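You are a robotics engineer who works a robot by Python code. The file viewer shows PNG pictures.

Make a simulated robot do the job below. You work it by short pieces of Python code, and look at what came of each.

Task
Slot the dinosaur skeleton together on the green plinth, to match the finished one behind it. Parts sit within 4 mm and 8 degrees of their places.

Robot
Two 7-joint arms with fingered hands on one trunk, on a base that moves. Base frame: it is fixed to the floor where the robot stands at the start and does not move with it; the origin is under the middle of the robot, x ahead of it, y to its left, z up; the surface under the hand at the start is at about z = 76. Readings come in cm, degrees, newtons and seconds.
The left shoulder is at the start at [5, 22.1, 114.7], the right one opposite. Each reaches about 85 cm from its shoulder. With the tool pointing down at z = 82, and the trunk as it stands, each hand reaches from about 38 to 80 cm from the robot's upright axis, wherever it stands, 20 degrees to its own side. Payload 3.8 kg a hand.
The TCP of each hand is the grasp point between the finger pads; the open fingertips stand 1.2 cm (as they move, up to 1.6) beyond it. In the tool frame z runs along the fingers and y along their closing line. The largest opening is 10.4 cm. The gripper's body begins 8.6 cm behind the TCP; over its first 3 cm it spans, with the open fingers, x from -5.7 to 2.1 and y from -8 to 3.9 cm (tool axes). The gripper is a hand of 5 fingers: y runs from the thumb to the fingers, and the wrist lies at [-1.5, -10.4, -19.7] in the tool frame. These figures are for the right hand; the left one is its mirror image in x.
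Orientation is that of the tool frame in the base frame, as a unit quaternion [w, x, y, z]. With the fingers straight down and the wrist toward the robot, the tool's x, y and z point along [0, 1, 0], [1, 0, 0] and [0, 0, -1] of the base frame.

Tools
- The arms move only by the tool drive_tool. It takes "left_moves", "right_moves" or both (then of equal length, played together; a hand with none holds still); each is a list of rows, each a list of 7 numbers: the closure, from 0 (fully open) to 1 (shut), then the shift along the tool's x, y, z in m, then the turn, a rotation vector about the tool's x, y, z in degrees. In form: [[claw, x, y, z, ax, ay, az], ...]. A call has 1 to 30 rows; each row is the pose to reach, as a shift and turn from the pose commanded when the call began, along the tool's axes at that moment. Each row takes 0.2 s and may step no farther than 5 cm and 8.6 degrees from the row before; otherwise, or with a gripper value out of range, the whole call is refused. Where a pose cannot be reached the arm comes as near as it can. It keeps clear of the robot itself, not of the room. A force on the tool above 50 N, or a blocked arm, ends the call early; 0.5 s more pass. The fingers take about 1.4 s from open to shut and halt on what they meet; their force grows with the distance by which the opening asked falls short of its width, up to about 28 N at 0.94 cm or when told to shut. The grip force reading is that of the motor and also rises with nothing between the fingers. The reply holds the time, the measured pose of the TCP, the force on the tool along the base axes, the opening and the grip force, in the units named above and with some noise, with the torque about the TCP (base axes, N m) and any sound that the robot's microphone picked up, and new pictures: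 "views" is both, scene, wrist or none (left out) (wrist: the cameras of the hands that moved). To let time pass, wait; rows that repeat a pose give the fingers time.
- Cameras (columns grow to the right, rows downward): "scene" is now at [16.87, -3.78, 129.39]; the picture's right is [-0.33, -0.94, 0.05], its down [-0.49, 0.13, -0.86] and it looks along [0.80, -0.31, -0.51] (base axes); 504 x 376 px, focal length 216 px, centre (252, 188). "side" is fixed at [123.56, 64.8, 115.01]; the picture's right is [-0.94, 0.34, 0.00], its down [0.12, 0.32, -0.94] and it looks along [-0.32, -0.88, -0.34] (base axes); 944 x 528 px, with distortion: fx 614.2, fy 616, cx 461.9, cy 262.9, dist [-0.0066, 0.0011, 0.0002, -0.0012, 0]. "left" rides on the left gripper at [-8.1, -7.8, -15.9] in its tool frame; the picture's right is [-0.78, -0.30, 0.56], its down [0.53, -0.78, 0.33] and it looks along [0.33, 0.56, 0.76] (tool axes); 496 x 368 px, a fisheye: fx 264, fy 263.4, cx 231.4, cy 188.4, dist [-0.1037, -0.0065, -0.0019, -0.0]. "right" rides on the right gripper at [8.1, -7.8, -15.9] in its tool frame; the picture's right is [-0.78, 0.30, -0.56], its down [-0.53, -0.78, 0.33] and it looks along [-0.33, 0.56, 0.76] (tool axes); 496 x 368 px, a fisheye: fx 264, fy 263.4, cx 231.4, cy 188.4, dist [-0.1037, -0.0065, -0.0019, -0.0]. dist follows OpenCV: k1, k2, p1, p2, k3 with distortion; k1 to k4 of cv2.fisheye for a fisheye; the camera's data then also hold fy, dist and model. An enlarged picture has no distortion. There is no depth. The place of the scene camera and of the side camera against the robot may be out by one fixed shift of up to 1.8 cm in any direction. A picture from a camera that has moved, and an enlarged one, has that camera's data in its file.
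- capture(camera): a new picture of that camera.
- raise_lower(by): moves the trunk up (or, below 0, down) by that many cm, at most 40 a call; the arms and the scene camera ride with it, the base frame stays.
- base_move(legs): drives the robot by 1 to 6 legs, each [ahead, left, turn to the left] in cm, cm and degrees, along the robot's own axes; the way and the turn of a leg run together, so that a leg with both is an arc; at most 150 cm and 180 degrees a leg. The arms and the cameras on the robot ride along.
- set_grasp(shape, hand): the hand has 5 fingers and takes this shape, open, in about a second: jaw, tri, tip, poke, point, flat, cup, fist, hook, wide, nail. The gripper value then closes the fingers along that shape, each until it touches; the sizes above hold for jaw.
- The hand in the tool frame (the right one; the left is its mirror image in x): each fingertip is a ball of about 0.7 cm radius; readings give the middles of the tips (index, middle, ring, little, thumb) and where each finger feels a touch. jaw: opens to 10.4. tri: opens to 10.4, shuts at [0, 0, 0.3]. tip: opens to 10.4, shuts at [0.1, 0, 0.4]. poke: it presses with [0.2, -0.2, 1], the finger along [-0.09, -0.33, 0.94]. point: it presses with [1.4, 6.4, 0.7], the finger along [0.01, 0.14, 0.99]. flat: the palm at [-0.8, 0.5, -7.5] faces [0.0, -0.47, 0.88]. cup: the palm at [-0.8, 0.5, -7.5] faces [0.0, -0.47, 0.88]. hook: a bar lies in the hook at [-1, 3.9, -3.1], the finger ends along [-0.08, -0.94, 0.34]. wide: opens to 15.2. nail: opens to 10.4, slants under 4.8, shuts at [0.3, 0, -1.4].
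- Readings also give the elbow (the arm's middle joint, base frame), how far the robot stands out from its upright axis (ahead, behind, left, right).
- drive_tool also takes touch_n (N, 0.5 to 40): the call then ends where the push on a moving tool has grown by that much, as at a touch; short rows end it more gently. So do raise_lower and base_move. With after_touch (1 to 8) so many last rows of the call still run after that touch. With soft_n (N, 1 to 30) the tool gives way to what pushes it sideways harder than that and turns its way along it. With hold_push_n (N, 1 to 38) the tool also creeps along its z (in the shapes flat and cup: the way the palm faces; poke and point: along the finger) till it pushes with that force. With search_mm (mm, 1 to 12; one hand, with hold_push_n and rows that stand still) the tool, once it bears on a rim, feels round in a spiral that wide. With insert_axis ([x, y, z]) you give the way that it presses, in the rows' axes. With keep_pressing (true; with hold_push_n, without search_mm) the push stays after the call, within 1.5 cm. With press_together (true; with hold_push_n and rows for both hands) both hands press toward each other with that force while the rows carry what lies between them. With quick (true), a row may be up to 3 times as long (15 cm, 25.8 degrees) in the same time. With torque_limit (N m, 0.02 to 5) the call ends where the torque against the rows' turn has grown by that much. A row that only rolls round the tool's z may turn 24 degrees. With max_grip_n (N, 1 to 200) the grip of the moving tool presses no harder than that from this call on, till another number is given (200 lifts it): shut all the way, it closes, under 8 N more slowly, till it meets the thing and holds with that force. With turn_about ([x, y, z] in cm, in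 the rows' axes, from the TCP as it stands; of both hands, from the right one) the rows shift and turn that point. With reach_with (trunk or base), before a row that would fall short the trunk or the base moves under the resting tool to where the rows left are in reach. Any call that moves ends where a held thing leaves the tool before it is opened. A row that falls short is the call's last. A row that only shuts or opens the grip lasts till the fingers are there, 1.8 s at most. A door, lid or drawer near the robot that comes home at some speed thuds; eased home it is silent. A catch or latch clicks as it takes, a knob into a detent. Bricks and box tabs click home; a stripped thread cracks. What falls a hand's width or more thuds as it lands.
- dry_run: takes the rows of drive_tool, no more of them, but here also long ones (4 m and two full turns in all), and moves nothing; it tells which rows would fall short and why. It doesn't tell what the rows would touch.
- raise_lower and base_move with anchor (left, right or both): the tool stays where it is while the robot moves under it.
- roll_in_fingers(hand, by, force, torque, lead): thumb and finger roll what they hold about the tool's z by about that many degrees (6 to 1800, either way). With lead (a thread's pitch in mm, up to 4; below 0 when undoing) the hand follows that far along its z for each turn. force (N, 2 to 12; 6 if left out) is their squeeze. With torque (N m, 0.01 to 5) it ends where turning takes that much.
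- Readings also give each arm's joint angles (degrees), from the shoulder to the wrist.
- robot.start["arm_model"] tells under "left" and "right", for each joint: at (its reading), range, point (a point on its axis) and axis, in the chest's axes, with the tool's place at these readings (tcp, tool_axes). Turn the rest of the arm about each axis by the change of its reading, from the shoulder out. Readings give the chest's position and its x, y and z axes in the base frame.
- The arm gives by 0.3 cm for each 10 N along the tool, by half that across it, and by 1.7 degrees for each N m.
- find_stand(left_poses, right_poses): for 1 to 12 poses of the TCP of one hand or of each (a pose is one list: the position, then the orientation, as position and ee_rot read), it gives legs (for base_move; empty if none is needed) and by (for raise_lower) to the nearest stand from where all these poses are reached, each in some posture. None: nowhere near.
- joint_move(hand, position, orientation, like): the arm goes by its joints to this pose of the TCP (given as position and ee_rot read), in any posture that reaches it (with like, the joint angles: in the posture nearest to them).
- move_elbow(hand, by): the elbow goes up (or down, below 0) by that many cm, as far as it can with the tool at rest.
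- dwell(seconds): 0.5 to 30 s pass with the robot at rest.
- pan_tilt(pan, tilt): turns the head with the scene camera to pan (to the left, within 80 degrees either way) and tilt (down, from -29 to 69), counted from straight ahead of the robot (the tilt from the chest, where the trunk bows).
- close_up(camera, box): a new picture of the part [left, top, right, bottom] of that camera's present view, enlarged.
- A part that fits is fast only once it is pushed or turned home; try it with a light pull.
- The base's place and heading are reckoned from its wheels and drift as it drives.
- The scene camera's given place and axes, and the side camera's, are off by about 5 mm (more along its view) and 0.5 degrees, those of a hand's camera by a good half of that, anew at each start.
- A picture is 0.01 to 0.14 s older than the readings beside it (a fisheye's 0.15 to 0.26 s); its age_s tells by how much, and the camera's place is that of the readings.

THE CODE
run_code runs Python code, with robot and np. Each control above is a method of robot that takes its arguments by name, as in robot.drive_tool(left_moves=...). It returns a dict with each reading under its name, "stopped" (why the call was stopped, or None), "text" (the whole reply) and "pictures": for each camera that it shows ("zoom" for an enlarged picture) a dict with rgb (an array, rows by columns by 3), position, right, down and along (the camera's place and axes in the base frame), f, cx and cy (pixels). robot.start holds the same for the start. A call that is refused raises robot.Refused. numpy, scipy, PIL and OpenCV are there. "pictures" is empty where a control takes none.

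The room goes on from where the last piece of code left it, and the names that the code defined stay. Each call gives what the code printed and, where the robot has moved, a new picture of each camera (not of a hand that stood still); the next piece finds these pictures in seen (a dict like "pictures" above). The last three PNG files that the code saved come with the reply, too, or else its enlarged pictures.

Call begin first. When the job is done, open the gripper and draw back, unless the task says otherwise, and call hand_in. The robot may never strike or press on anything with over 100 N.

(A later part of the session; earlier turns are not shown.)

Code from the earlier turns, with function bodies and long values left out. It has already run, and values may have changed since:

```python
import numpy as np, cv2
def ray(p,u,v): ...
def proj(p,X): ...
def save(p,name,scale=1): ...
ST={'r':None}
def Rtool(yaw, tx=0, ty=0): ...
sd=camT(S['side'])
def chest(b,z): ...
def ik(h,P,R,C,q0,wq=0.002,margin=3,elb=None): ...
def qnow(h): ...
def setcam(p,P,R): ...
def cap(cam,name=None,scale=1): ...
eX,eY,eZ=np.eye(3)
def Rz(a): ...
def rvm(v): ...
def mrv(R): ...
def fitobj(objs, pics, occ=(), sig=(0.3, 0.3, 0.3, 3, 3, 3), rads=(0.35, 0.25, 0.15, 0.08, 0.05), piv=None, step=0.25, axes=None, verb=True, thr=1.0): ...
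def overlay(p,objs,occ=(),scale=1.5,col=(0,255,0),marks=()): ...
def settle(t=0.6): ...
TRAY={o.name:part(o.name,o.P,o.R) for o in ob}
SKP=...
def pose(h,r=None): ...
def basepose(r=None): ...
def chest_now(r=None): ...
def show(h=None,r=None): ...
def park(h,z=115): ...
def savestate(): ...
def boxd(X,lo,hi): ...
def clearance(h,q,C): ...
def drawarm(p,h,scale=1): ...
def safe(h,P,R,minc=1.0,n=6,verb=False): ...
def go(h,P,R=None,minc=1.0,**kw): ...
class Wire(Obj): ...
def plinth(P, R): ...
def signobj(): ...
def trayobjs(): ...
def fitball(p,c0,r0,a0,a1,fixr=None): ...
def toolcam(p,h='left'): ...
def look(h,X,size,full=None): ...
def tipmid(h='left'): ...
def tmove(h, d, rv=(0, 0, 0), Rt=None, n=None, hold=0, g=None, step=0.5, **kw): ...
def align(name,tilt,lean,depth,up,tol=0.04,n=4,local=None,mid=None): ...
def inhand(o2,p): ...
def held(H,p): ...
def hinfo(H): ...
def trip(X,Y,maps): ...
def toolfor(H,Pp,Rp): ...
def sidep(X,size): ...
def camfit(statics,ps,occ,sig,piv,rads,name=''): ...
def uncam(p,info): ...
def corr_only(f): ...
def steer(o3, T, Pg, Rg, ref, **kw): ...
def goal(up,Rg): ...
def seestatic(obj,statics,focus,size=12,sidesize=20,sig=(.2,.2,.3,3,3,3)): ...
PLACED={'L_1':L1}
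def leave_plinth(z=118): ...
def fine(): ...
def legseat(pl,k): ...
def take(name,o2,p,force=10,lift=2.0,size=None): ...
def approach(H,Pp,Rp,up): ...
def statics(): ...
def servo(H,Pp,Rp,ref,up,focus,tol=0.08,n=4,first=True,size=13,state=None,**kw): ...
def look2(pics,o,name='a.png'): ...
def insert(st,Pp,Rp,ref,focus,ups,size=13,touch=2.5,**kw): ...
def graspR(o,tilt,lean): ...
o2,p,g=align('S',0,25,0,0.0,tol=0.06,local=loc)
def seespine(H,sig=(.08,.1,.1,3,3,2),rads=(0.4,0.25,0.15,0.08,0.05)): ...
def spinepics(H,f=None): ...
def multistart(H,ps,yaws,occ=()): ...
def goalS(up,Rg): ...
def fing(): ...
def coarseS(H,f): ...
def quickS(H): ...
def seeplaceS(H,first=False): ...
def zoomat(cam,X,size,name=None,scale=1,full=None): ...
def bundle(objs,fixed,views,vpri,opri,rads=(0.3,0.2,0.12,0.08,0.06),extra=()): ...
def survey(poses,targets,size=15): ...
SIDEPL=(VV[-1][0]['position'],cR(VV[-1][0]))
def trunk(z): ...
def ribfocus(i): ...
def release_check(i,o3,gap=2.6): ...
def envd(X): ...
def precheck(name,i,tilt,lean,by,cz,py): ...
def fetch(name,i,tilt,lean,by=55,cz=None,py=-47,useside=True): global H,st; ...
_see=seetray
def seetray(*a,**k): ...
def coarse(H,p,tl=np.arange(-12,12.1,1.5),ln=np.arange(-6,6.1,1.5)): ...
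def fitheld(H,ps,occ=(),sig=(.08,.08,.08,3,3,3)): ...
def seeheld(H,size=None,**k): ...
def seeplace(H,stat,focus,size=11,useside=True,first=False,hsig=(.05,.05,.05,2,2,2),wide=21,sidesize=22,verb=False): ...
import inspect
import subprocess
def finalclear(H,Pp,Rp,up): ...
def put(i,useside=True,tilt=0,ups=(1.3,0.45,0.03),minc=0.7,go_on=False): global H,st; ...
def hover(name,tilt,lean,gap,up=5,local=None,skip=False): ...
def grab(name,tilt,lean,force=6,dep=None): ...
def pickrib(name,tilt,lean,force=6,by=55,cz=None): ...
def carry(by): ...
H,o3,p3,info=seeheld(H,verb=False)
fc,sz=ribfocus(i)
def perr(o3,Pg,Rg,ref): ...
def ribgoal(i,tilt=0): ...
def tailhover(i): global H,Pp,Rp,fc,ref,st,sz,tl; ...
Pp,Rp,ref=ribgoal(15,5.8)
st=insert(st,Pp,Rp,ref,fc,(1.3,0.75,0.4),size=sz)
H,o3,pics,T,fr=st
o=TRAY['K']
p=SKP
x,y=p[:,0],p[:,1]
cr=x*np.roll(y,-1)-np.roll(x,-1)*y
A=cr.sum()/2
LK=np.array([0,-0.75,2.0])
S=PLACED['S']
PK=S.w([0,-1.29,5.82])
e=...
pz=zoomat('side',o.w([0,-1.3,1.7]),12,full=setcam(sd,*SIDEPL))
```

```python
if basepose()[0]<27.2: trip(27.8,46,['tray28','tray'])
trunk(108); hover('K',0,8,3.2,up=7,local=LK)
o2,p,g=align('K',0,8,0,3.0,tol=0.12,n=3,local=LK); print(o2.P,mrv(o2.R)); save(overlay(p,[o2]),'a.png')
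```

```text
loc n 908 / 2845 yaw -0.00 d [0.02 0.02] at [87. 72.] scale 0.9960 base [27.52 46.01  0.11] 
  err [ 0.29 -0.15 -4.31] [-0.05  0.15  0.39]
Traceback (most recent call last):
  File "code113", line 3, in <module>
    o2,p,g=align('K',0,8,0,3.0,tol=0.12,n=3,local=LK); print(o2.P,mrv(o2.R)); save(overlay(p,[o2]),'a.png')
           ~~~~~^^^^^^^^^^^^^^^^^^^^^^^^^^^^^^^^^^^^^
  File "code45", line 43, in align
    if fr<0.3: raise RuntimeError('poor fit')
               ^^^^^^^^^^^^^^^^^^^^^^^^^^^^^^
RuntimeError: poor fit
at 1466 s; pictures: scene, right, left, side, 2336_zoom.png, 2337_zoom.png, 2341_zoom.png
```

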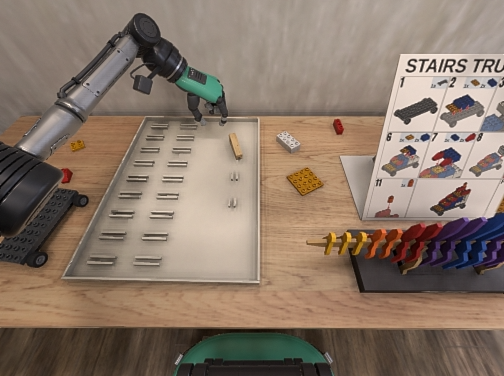

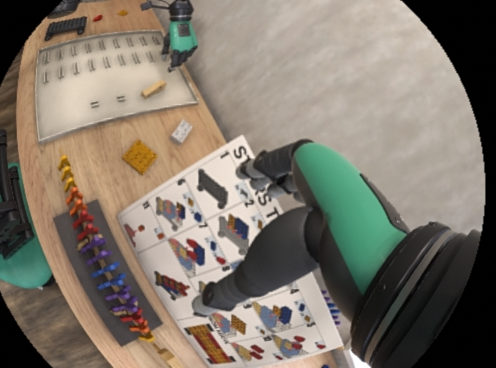

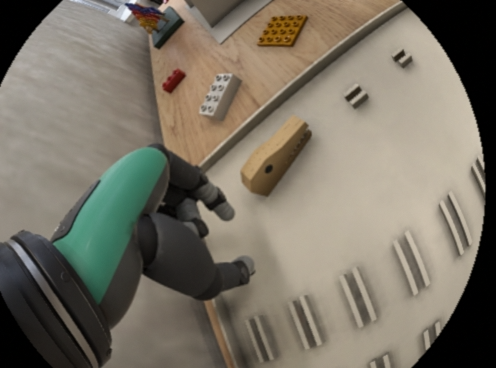

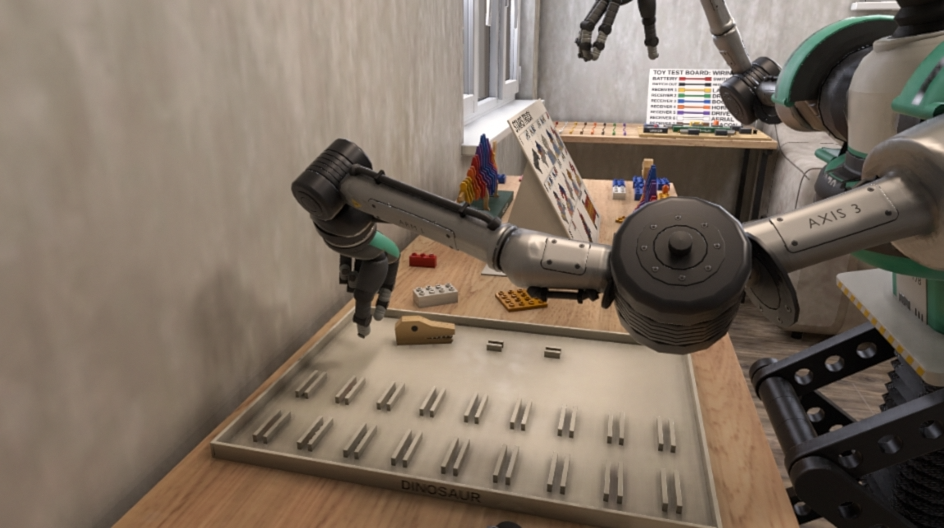

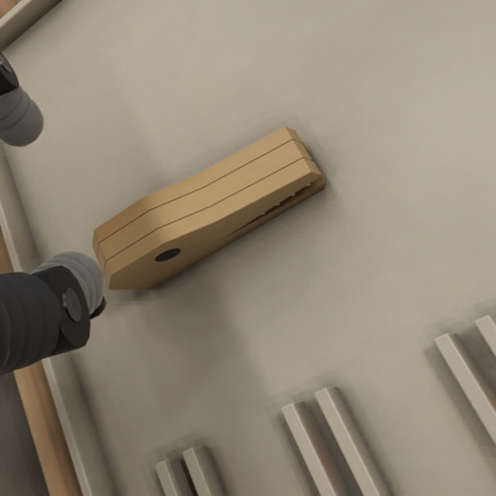

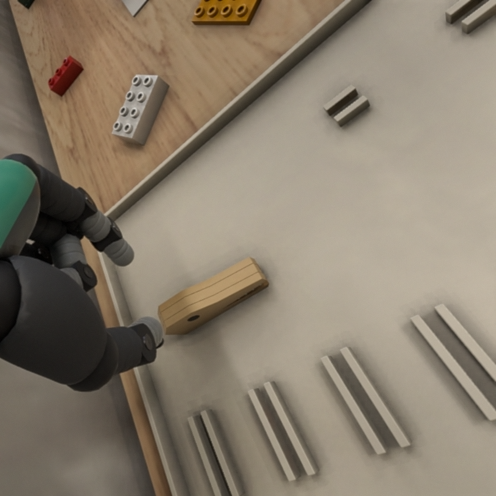

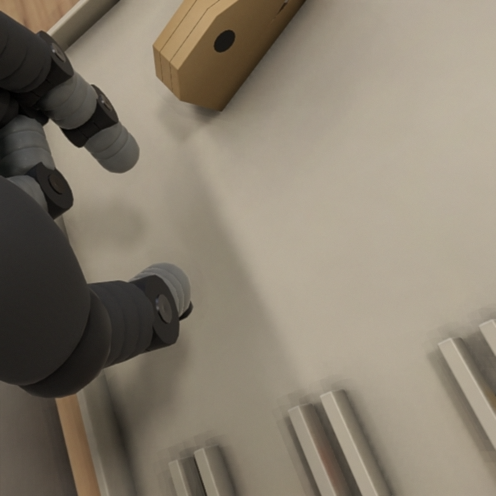

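```python
print(ST['r']['text']); print(pose('left')[0]); show('left')
print(subprocess.run("grep -n -A8 'def drive\\|def settle' lib*.py | tail -40",shell=True,capture_output=True,text=True).stdout)
print(open('printed.txt').read()[-1500:]); print(open('now.json').read()[:1500])
pz=zoomat('side',[90,53,79],24,full=setcam(sd,*SIDEPL)); save(pz['rgb'],'a.png')
```

```text
time_s: 1465.7
left_position: [110.23, -33.23, 81.86]
left_ee_rot: [0.031, 0.892, -0.447, 0.064]
left_contact_force: [-0.8, 0.8, 0.1]
left_mean force: [0.06, -0.02, 0.08]
left_moment: [-0.02, -0.02, -0.03]
left_finger_gap: 3.19
left_finger_force: 0.1
left_shape: tip
left_fingertips: [[0.06, 2.26, 0.37], [0.92, -0.4, -4.73], [2.53, -0.68, -5.63], [3.68, -0.89, -6.17], [-0.02, -2.46, 0.26]]
left_joint angles: [77.5, 19.3, -44.2, 52.9, 80.8, -81.8, -73.5]
left_elbow: [105.5, 4.58, 97.1]
right_position: [58.39, -37.46, 112.18]
right_ee_rot: [0.001, 0.805, 0.593, -0.002]
right_contact_force: [-0.6, 0.6, -0.1]
right_mean force: [0.19, -0.21, -0.07]
right_moment: [0.01, -0.02, 0.01]
right_finger_gap: 10.38
right_finger_force: 0.0
right_shape: jaw
right_fingertips: [[0.54, 5.83, 0.26], [-1.06, 5.87, 0.37], [-2.8, 5.89, 0.05], [-4.22, 5.71, -1.89], [-0.01, -5.91, 0.2]]
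right_joint angles: [60.6, 77.3, 5.9, 115.8, 106.5, -105.0, 3.5]
right_elbow: [29.68, -28.72, 105.74]
trunk travel left (down, up): [-16.0, 29.6]
robot x, y, heading: [60.85, 13.02, -52.1]
stands out: [71.4, 36.7, 37.5, 57.8]
chest position: [63.45, 10.09, 108.43]
chest axes: [[0.5953, -0.7712, -0.2257], [0.7916, 0.611, 0.0001], [0.1379, -0.1787, 0.9742]]
head pan, tilt: [0.0, 40.1]
[94.31 56.69 81.86]
left P [94.31 56.69 81.86] y [-0.02 -1.   -0.  ] z [ 0.14 -0.   -0.99] F [-1.1 -0.1  0.1] gap 3.19 gf 0.1 q [ 78  19 -44  53  81 -82 -74] elb [62. 76. 97.]
base [27.51 46.01  0.11] chest z 108.43 t 1465.7 stopped None
lib2.py:46:def drive(h,rows,**kw):
lib2.py-47-    GR[h]=rows[-1][0]
lib2.py-48-    return upd(robot.drive_tool(**{h+'_moves':rows},**kw))
lib2.py-49-def goto(h,P1,R1=None,g=None,step=3.,astep=6.,hold=0,**kw):
lib2.py-50-    P0,R0=pose(h)
lib2.py-51-    if R1 is None: R1=R0
lib2.py-52-    rows=mkrows(h,P1,R1,g,step,astep,hold)
lib2.py-53-    while len(rows)>30:
lib2.py-54-        r=drive(h,rows[:25],**kw)
--
lib7.py:142:def settle(t=0.6): return upd(robot.dwell(seconds=t))
lib7.py-143-def look(h,X,size,full=None):
lib7.py-144-    p=zoomat(h,X,size,full=full)
lib7.py-145-    if h in('left','right'): p['balls']=handballs(h)
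lib7.py-146-    return p


{"scene": "pics/2342_scene", "right": "pics/2342_right", "left": "pics/2342_left", "side": "pics/2342_side"}
at 1466 s; pictures: a.png
```

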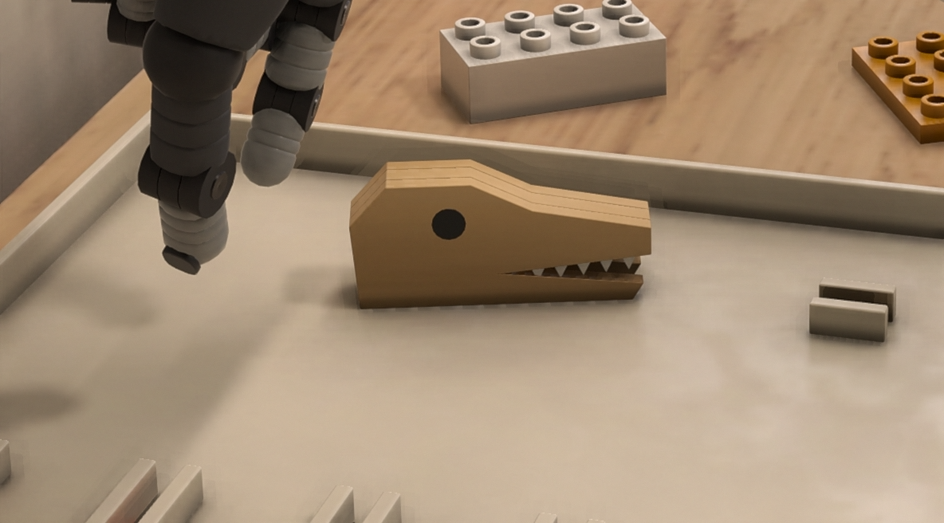

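```python
o=TRAY['K']
def onplane(p,u,v,z):
    c,d=ray(p,u,v); return c+d*(z-c[2])/d[2]
A=onplane(pz,359,308,77.17); B=onplane(pz,633,298,77.17); print(A,B,np.linalg.norm(A-B))
d=(A-B)/np.linalg.norm(A-B); yaw=np.degrees(np.arctan2(d[1],d[0]))-90; R0=Rz(yaw); P0=A-R0@[-0.8,2.27,0]; print(P0,yaw)
o1=o.copy(P0,R0); c=o1.w([0,-1.3,1.7]); f=cap('left'); pl=look('left',c,14,f)
o2,info=fitobj(o1,[pl],sig=(.6,.6,.05,.3,.3,4),piv=c,rads=(0.8,0.5,0.3,0.15,0.08,0.05),step=0.15,verb=False); print(o2.P,mrv(o2.R),info['frac'])
save(overlay(pl,[o2]),'a.png'); save(overlay(pz,[o2]),'b.png')
```

```text
[71.43 70.18 77.17] [65.63 65.83 77.17] 7.255863092176674
[70.1  68.18 77.17] -53.11803139615447
no edges
[70.1  68.18 77.17] [  0.     0.   -53.12] 0
at 1466 s; pictures: a.png, b.png
```

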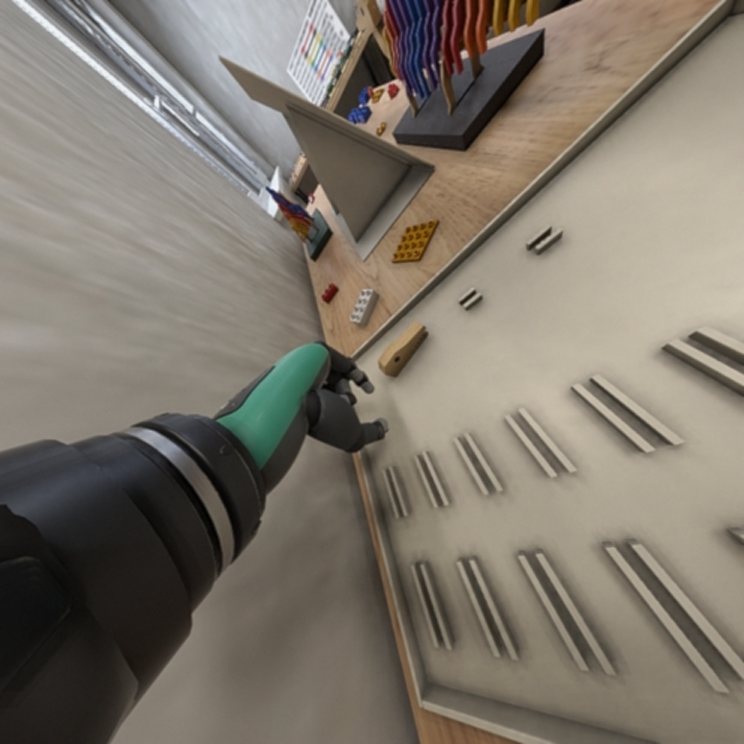

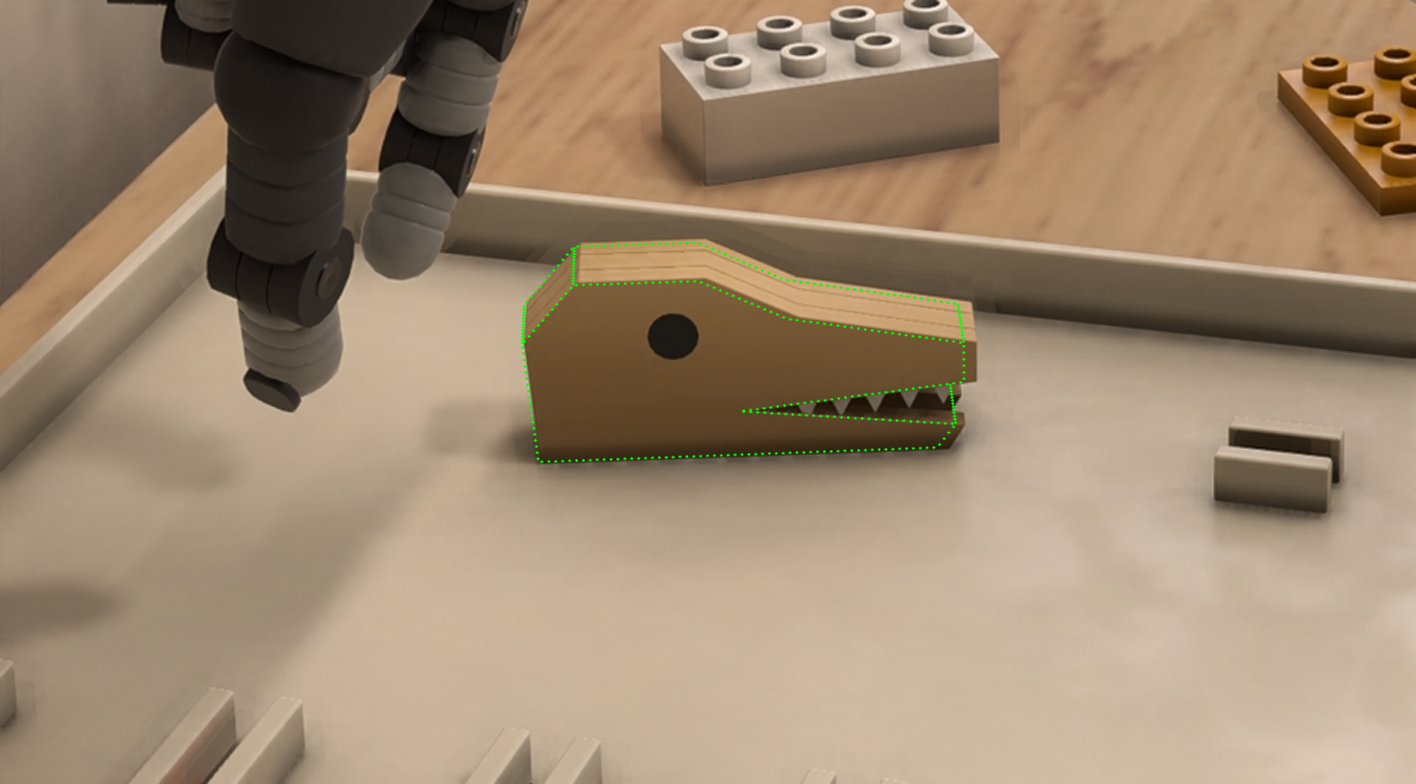

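```python
pz=sidep(np.array([90,53,79.]),24)
A=onplane(pz,359,308,77.17); B=onplane(pz,633,298,77.17); print(A,B,np.linalg.norm(A-B))
d=(A-B)/np.linalg.norm(A-B); yaw=np.degrees(np.arctan2(d[1],d[0]))-90; R0=Rz(yaw); P0=A-R0@[-0.8,2.27,0]; print(P0,yaw)
o1=o.copy(P0,R0); c=o1.w([0,-1.3,1.7]); f=cap('left'); pl=look('left',c,14,f)
o2,info=fitobj(o1,[pl],sig=(.6,.6,.05,.3,.3,4),piv=c,rads=(0.8,0.5,0.3,0.15,0.08,0.05),step=0.15,verb=False); print(o2.P,mrv(o2.R),info['frac'])
save(overlay(pl,[o2]),'a.png'); save(overlay(pz,[o2]),'b.png')
```

```text
[93.18 52.69 77.17] [86.39 50.62 77.17] 7.098553441781229
[91.24 51.26 77.17] -73.0492349024999
[90.59 51.28 76.93] [ -0.05  -0.28 -72.51] 0.75
at 1466 s; pictures: a.png, b.png
```

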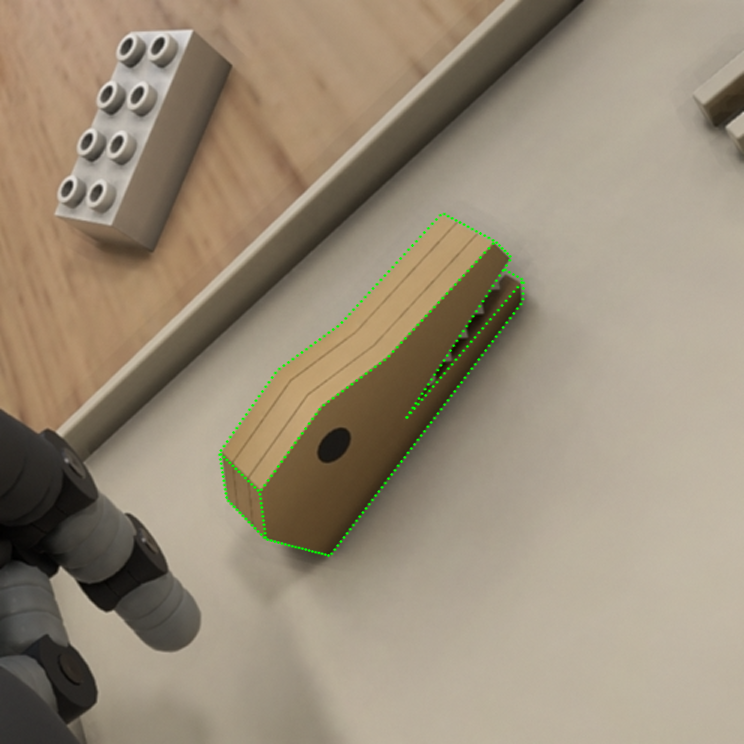

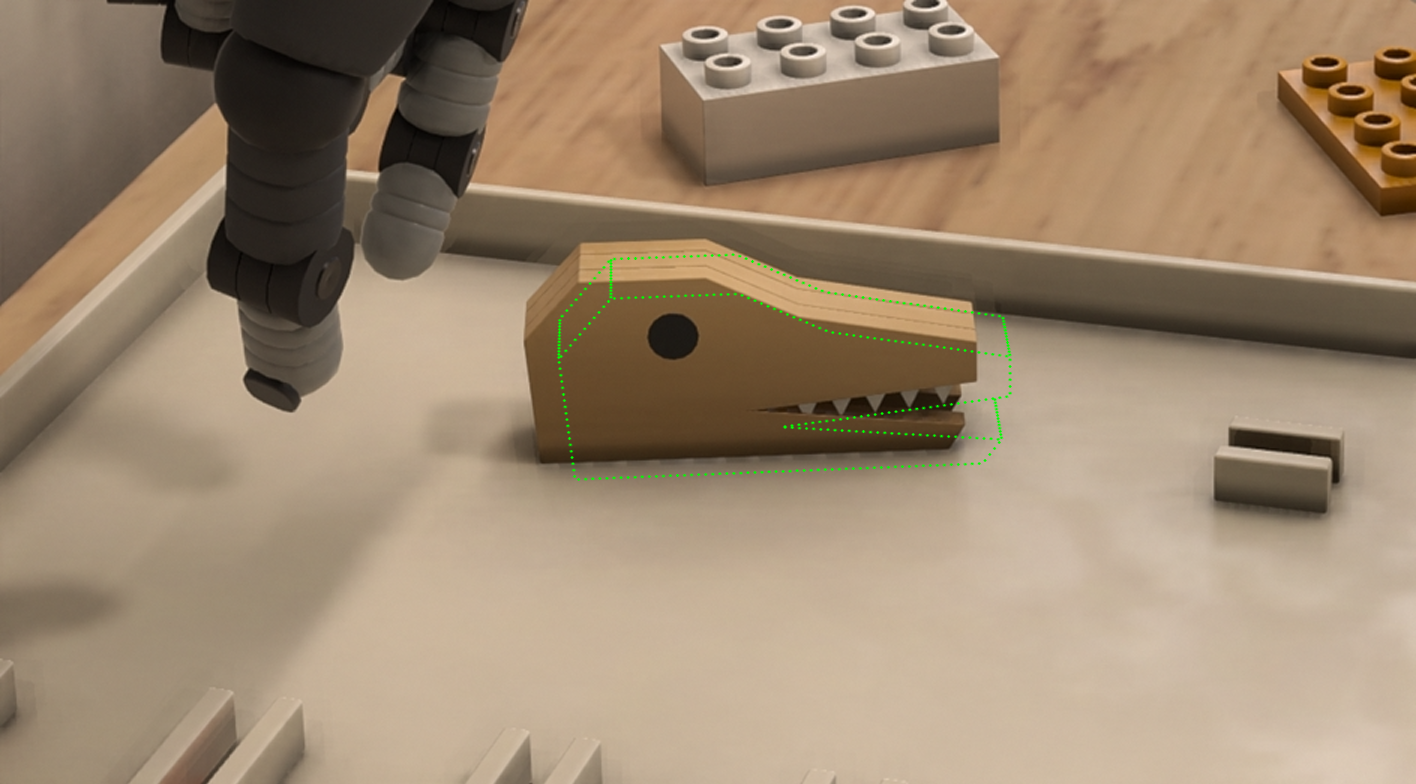

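```python
TRAY['K']=o2; LOG=[]
def upd(r):
    ST['r']=r; LOG.append(r['text']); del LOG[:-60]
    for l in r['text'].split('\n'):
        if 'sound' in l.lower() or 'heard' in l.lower(): print('SOUND',l)
    return r
def seeK():
    o=TRAY['K']; c=o.w([0,-1.3,1.7]); p=look('left',c,13)
    o2,info=fitobj(o,[p],sig=(.4,.4,.15,.3,.3,2),piv=c,rads=(0.6,0.35,0.2,0.1,0.06,0.05),step=0.15,verb=False)
    if info['frac']<0.5: save(overlay(p,[o2]),'a.png'); raise RuntimeError('poor fit %.2f'%info['frac'])
    TRAY['K']=o2; return o2,p,info['frac']
def alignK(lean,up,tol,n):
    for it in range(n):
        o2,p,fr=seeK(); Pt,Rt=toolcam(p); Rg=graspR(o2,0,lean); d=o2.w(LK)+eZ*up-Rg@[0,0,0.35]-Pt; rv=mrv(Rg@Rt.T); print('  err',d,rv,'%.2f'%fr,o2.P)
        if np.abs(d).max()<tol and np.abs(rv).max()<0.6: break
        if it<n-1: tmove('left',d,rv,Rt,touch_n=3); settle(0.5)
    return o2,p
P,R=pose('left'); go('left',P+[0,0,5],R); R=graspR(o2,0,6); go('left',o2.w(LK)+[0,0,7],R); settle()
o2,p=alignK(6,3.2,0.12,3); save(overlay(p,[o2]),'a.png')
```

```text
err [-0.12 -0.05 -3.84] [ 0.01 -0.06  0.27] 0.76 [90.44 51.11 76.84]
  err [ 0.   -0.06  0.04] [-0.03 -0.05 -0.05] 0.82 [90.49 51.25 76.72]
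at 1471 s; pictures: scene, left, side, a.png
```

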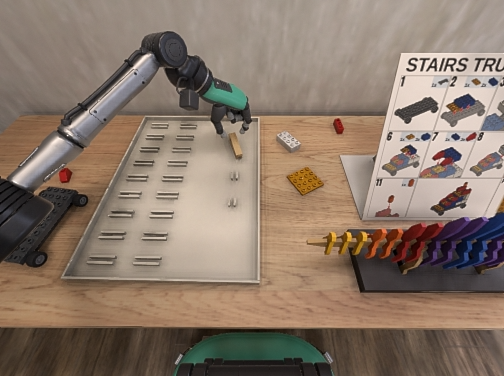

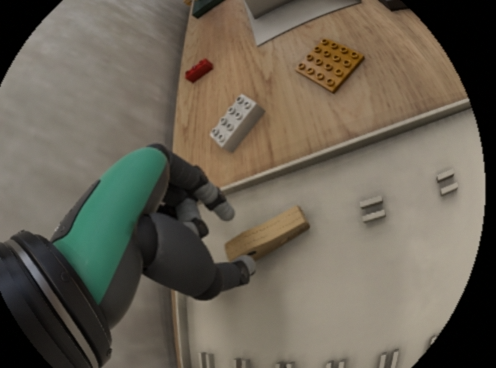

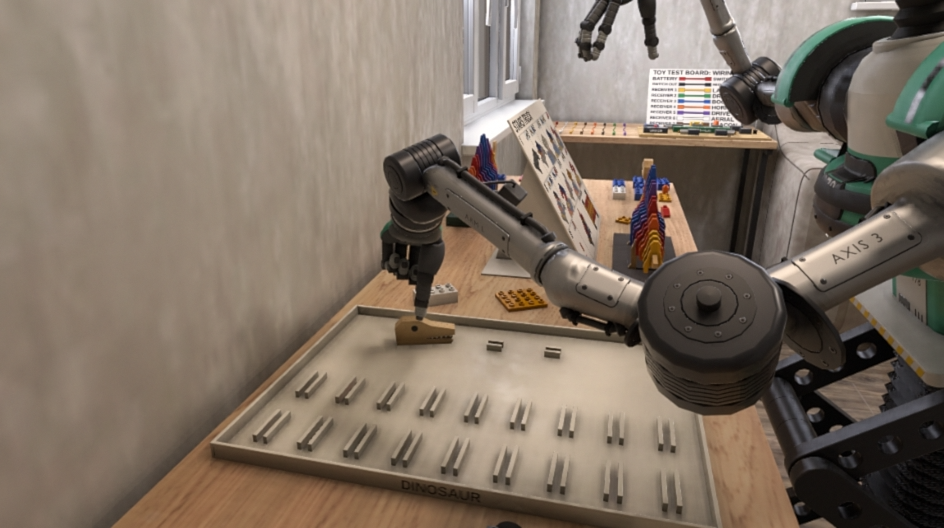

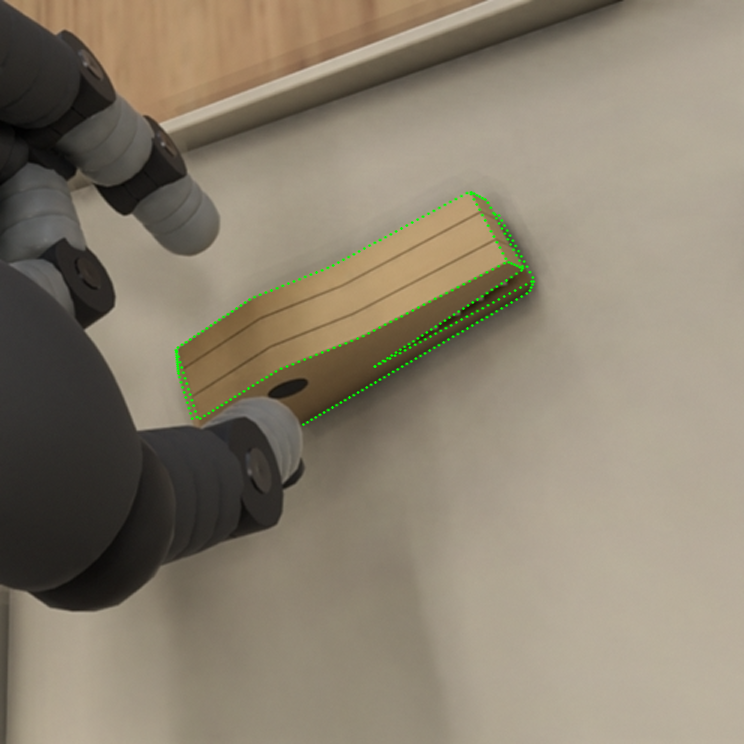

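```python
o2,p=alignK(6,0.0,0.06,4); Pt,Rt=toolcam(p); e=o2.l(Pt+Rt@[0,0,0.35])-LK; print(e,clearance('left',qnow('left'),chest_now()))
assert np.abs(e).max()<0.2
H=take('K',o2,p,force=10,lift=2.0,size=11); savestate()
H,o3,p3,info=seeheld(H,size=11); print(H.P,mrv(H.R),info['frac']); save(overlay(p3,[o3]),'a.png')
```

```text
err [ 0.01 -0.07 -3.18] [-0.03 -0.05  0.03] 0.69 [90.5  51.25 76.71]
  err [-0.06 -0.01 -0.04] [ 0.09 -0.03  0.  ] 0.63 [90.46 51.18 76.68]
  err [ 0.03 -0.02 -0.04] [ 0.06  0.06 -0.05] 0.63 [90.53 51.13 76.77]
[-0.02 -0.02  0.04] (6.6, 'table', 'thumb')
gap 0.88 gf 10.3 ['left_touch: [[-0.04, 0.61, 0.33], -, -, -, [0.0, -0.97, 0.39]]']
held tilt -2.1 lean 3.7 yaw 87.8 mid-in-part [-0.1  -0.79  2.  ] 0.43
Traceback (most recent call last):
  File "code118", line 3, in <module>
    H=take('K',o2,p,force=10,lift=2.0,size=11); savestate()
  File "code54", line 8, in take
    if info['frac']<0.45: save(overlay(p3,[o3]),'a.png'); raise RuntimeError('grasp doubtful')
                                                          ^^^^^^^^^^^^^^^^^^^^^^^^^^^^^^^^^^^^
RuntimeError: grasp doubtful
at 1478 s; pictures: scene, left, side, a.png
```

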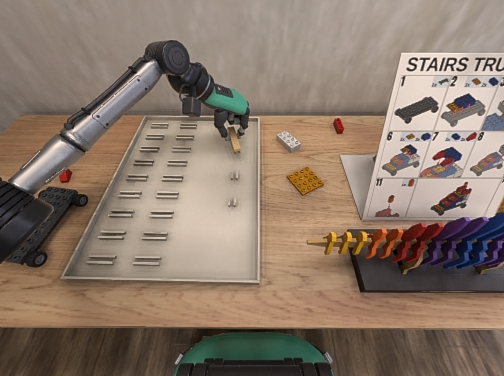

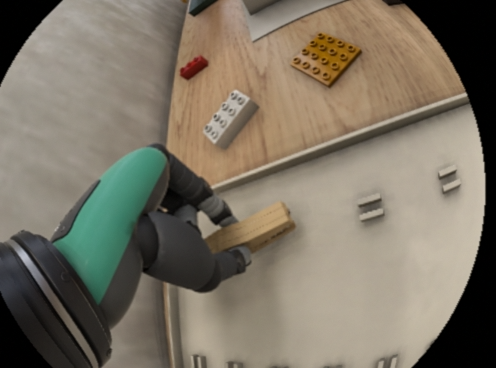

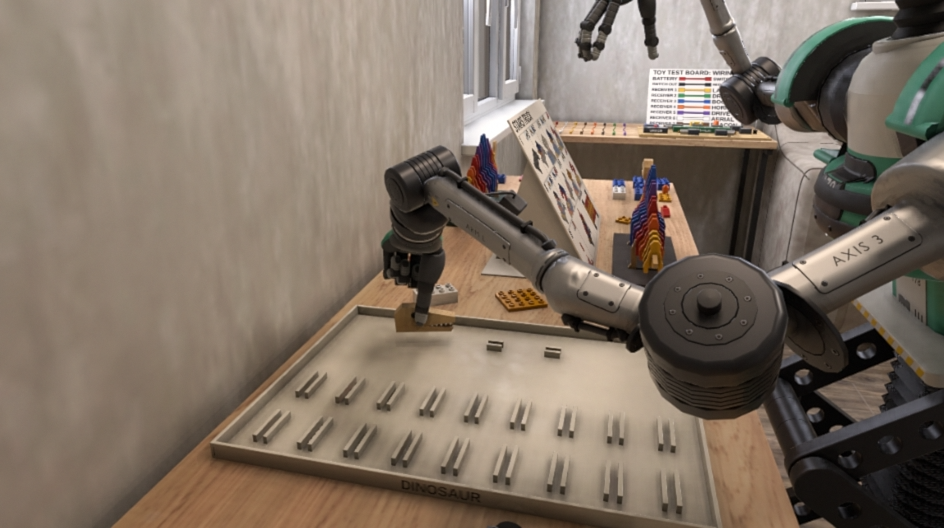

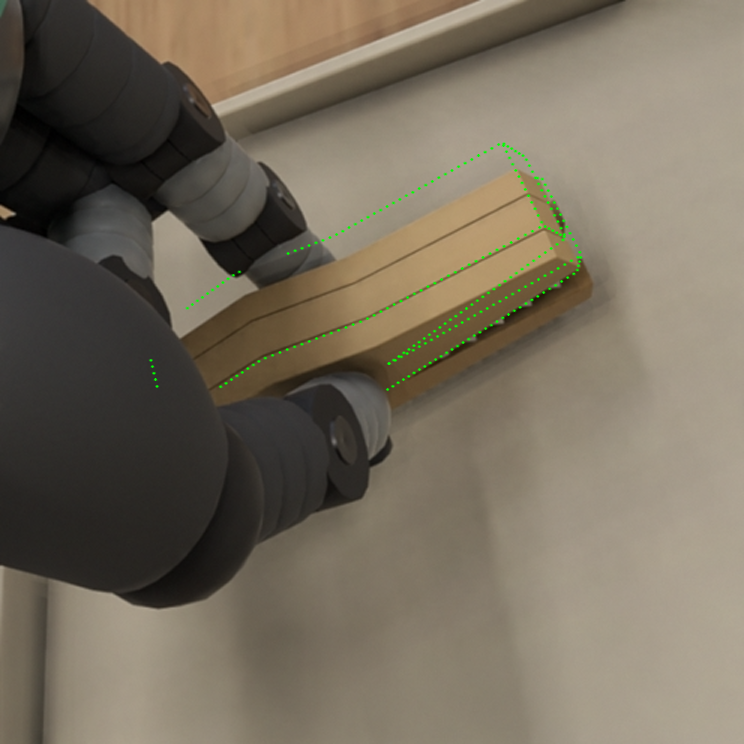

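```python
H0=inhand(o2,p); del TRAY['K']
def fitK(H0,ps,occ=(),dys=(0,-0.2,-0.4,0.2),tilts=(0,-5,5),rads=(0.2,0.12,0.07,0.05),verb=True):
    Pt,Rt=toolcam(ps[0]); res=[]
    for dy in dys:
        for t in tilts:
            G=rvm([t,0,0]); m=np.array([0,0,0.35]); Hh=H0.copy(m+G@(H0.P-m)+[0,dy,0],G@H0.R); oo=held(Hh,ps[0])
            o3,info=fitobj(oo,ps,occ=occ,sig=(.12,.12,.12,3,3,3),piv=Pt+Rt@m,axes=oo.R,rads=rads,step=0.15,verb=False); res.append((info['frac'],o3))
    res.sort(key=lambda r:-r[0])
    if verb:
        for fr,o3 in res[:4]: print('%.2f'%fr,kinfo(inhand(o3,ps[0])))
    return inhand(res[0][1],ps[0]),res[0][1],res[0][0]
def kinfo(H):
    up=H.R[:,2]; a=H.R[:,1]
    return 'tilt %.1f lean %.1f yaw %.1f mid %s'%(np.degrees(np.arctan2(-up[1],-up[2])),np.degrees(np.arcsin(up[0])),np.degrees(np.arcsin(a[1])),H.l([0,0,0.35]).round(2))
P,R=pose('left'); p3=look('left',P+R@[-1,0,0.5],10); print(kinfo(H0))
H,o3,fr=fitK(H0,[p3]); save(overlay(p3,[o3]),'a.png'); save(sidep(P,12)['rgb'],'b.png'); print(ST['r']['left_fingertips'],ST['r']['left_finger_gap'])
```

```text
tilt -0.2 lean 5.3 yaw 0.1 mid [-0.02 -0.77  2.04]
0.79 tilt -1.0 lean 4.4 yaw 1.1 mid [ 0.31 -0.77  2.03]
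0.79 tilt -1.0 lean 4.3 yaw 1.1 mid [ 0.31 -0.77  2.01]
0.78 tilt -1.1 lean 4.6 yaw 1.2 mid [ 0.3  -0.77  2.05]
0.78 tilt -1.1 lean 4.8 yaw 1.3 mid [ 0.28 -0.77  2.07]
[[-0.08, 1.02, 0.43], [0.97, -0.2, -5.91], [2.52, -0.49, -6.48], [3.65, -0.52, -7.14], [0.02, -1.55, 0.33]] 0.92
at 1478 s; pictures: a.png, b.png
```

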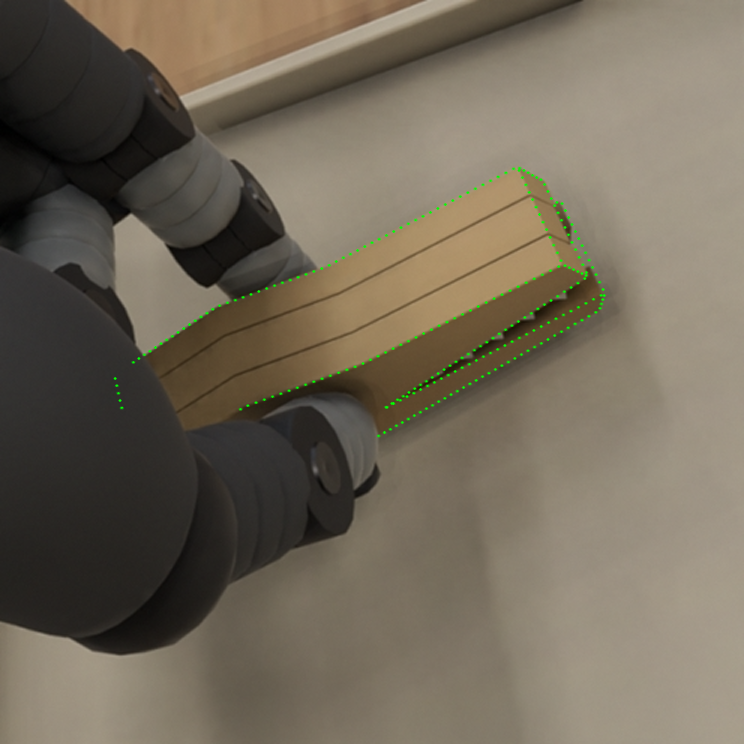

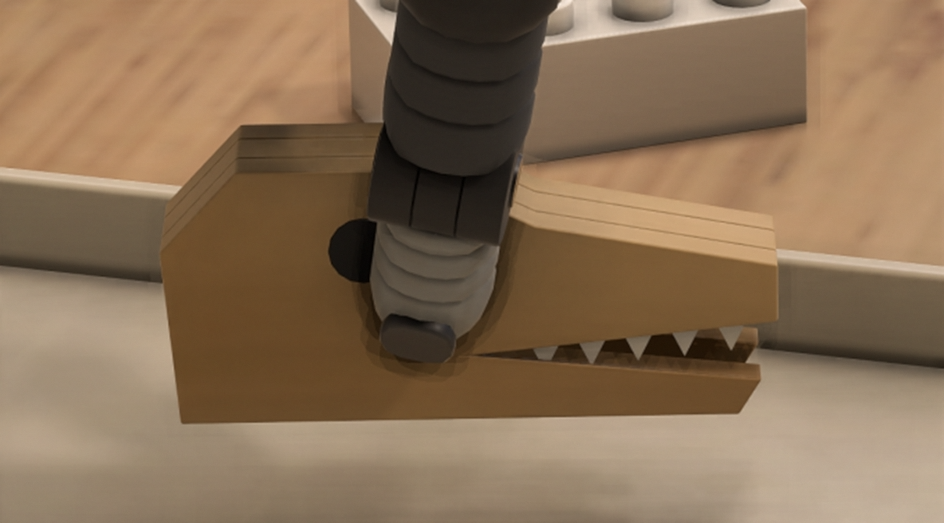

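```python
savestate(); P,R=pose('left'); go('left',[P[0]-0.5,P[1],P[2]+6],R,step=1.2); go('left',[80,P[1]+4,96],R,step=2)
trunk(118); go('left',[76,70,106],Rtool(-40,0,12),step=2,astep=4); go('left',[76,74,106],Rtool(0,0,38),step=2,astep=4); settle()
P,R=pose('left'); print(qnow('left').round()); ps_=sidep(P+R@[-0.5,0,1.5],13); p3=look('left',P+R@[-1,0,0.5],10)
H,o3,fr=fitK(H,[p3],dys=(0,),tilts=(0,)); save(ps_['rgb'],'a.png'); save(overlay(ps_,[o3]),'b.png')
```

```text
[  72.   52.  -54.  124.   30. -115.   30.]
0.82 tilt -1.9 lean 4.4 yaw 0.0 mid [ 0.3  -0.78  2.02]
at 1489 s; pictures: scene, right, left, side, a.png, b.png
```

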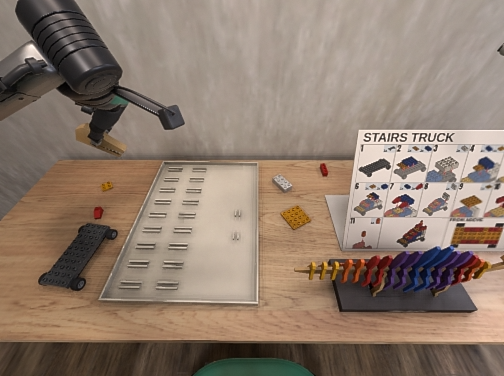

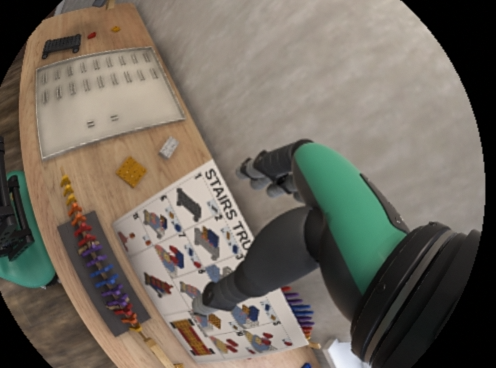

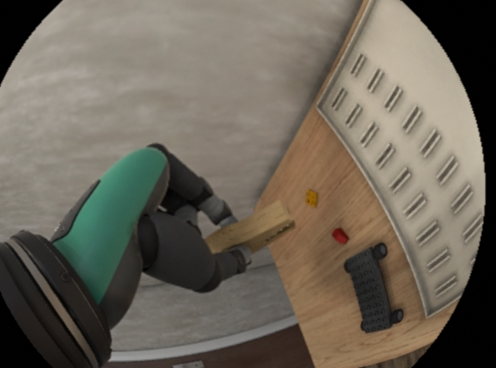

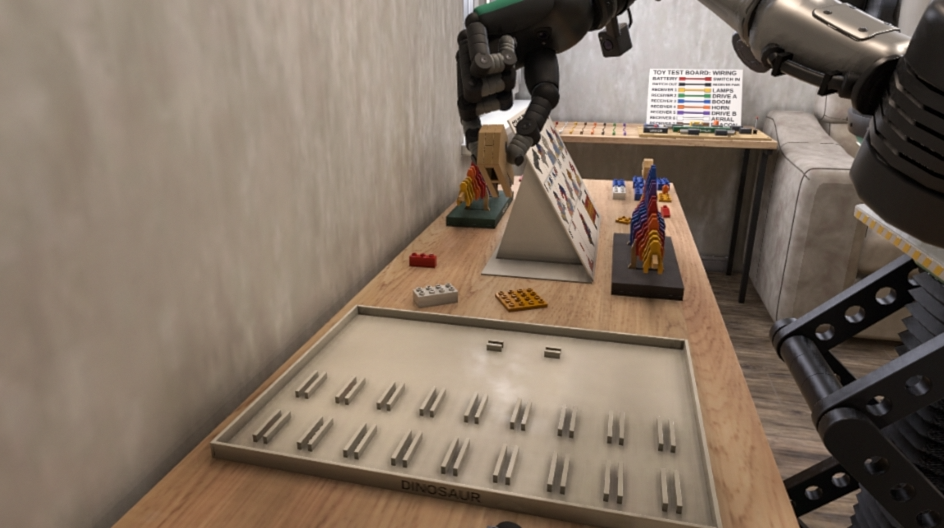

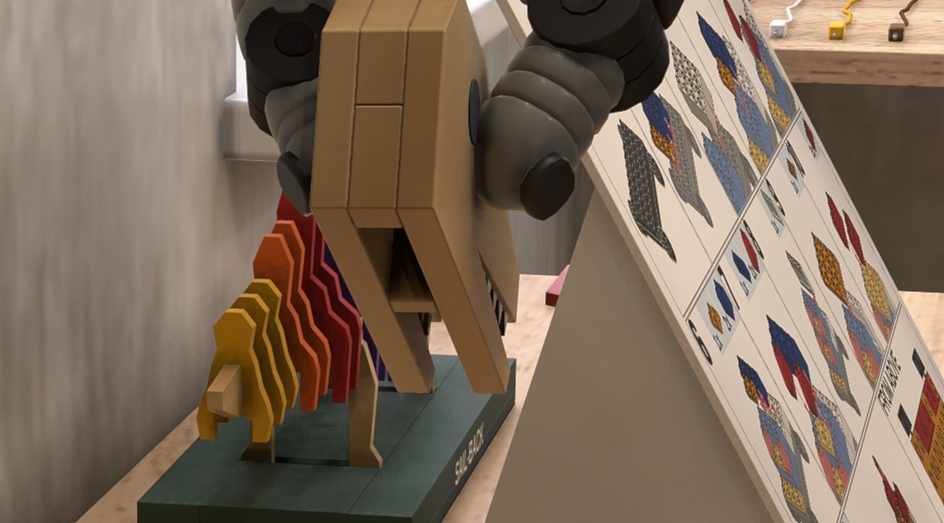

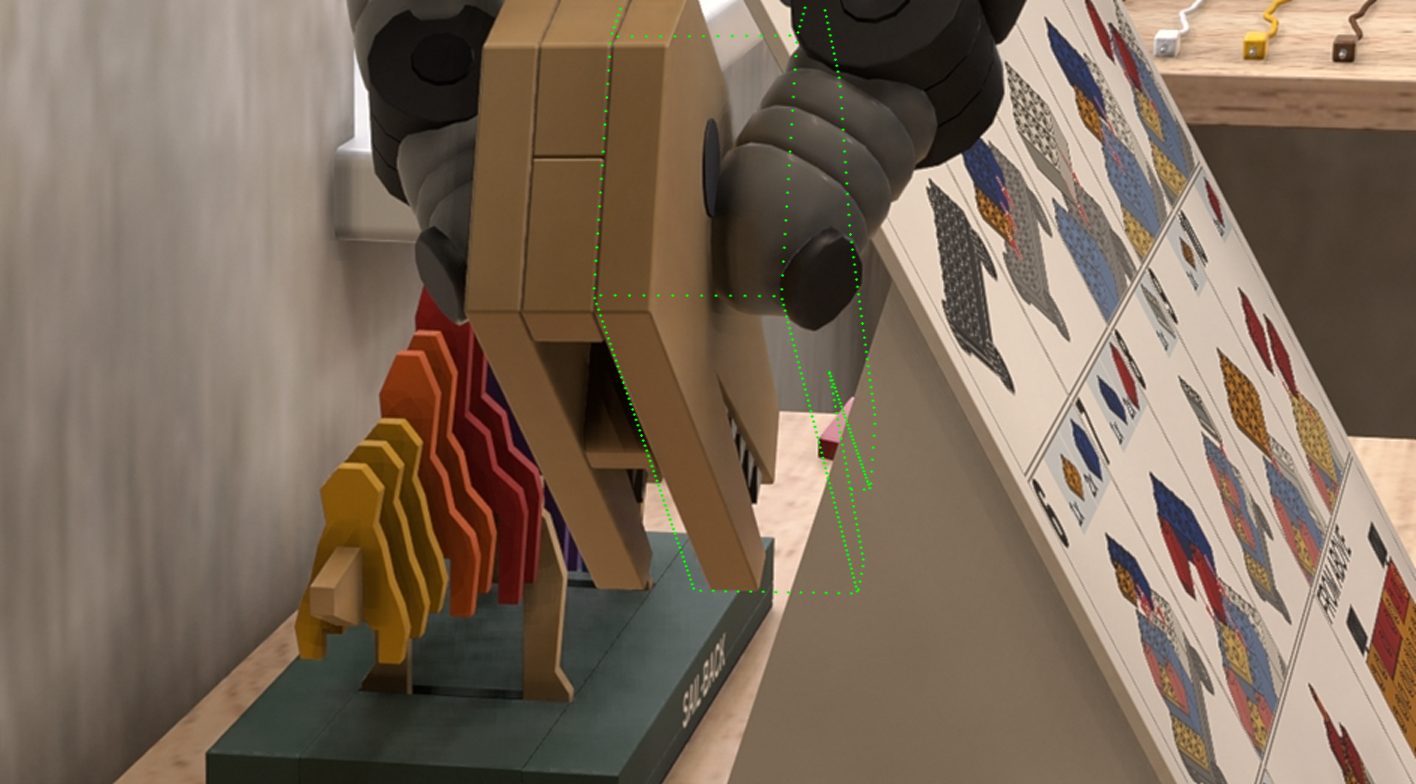

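```python
c=o3.w([0,0,0.6]); ps1=sidep(c+[1.1,0,-0.15],9)
oK=o3.copy(o3.P+[1.1,0,-0.15],o3.R)
oK,info=fitobj(oK,[ps1],sig=(.4,.4,.4,2,2,2),piv=c,rads=(0.3,0.2,0.12,0.07,0.05,0.03),step=0.1,verb=False); print(info['frac'],info['x'])
ps2=sidep(oK.w([0,0.3,0]),5); save(overlay(ps1,[oK]),'a.png'); save(cv2.resize(np.clip((ps2['rgb']/255.)**0.7*255,0,255).astype(np.uint8),None,fx=1.5,fy=1.5),'b.png')
# rectified underside
xs=np.arange(-1.2,1.2,0.01); ys=np.arange(2.8,-5.2,-0.01); X=np.array([[oK.w([x,y,0]) for x in (xs[0],xs[-1])] for y in (ys[0],ys[-1])]).reshape(-1,3)
Hm=cv2.getPerspectiveTransform(np.float32([[0,0],[0,len(xs)-1],[len(ys)-1,0],[len(ys)-1,len(xs)-1]]),np.float32(proj(ps1,X)))
im=cv2.warpPerspective(ps1['rgb'],Hm,(len(ys),len(xs)),flags=cv2.INTER_CUBIC|cv2.WARP_INVERSE_MAP); im=np.clip((im/255.)**0.7*255,0,255).astype(np.uint8); im=cv2.resize(im,None,fx=1.6,fy=1.6)
for a in range(-5,3): u=int((2.8-a)*160); cv2.line(im,(u,0),(u,25),(255,255,0),1); cv2.putText(im,str(a),(u+3,20),0,0.6,(255,255,0),1)
save(im,'c.png')
```

```text
0.884180790960452 [-0.08  0.3   0.1  -1.36  0.4  -1.  ]
at 1489 s; pictures: a.png, b.png, c.png
```

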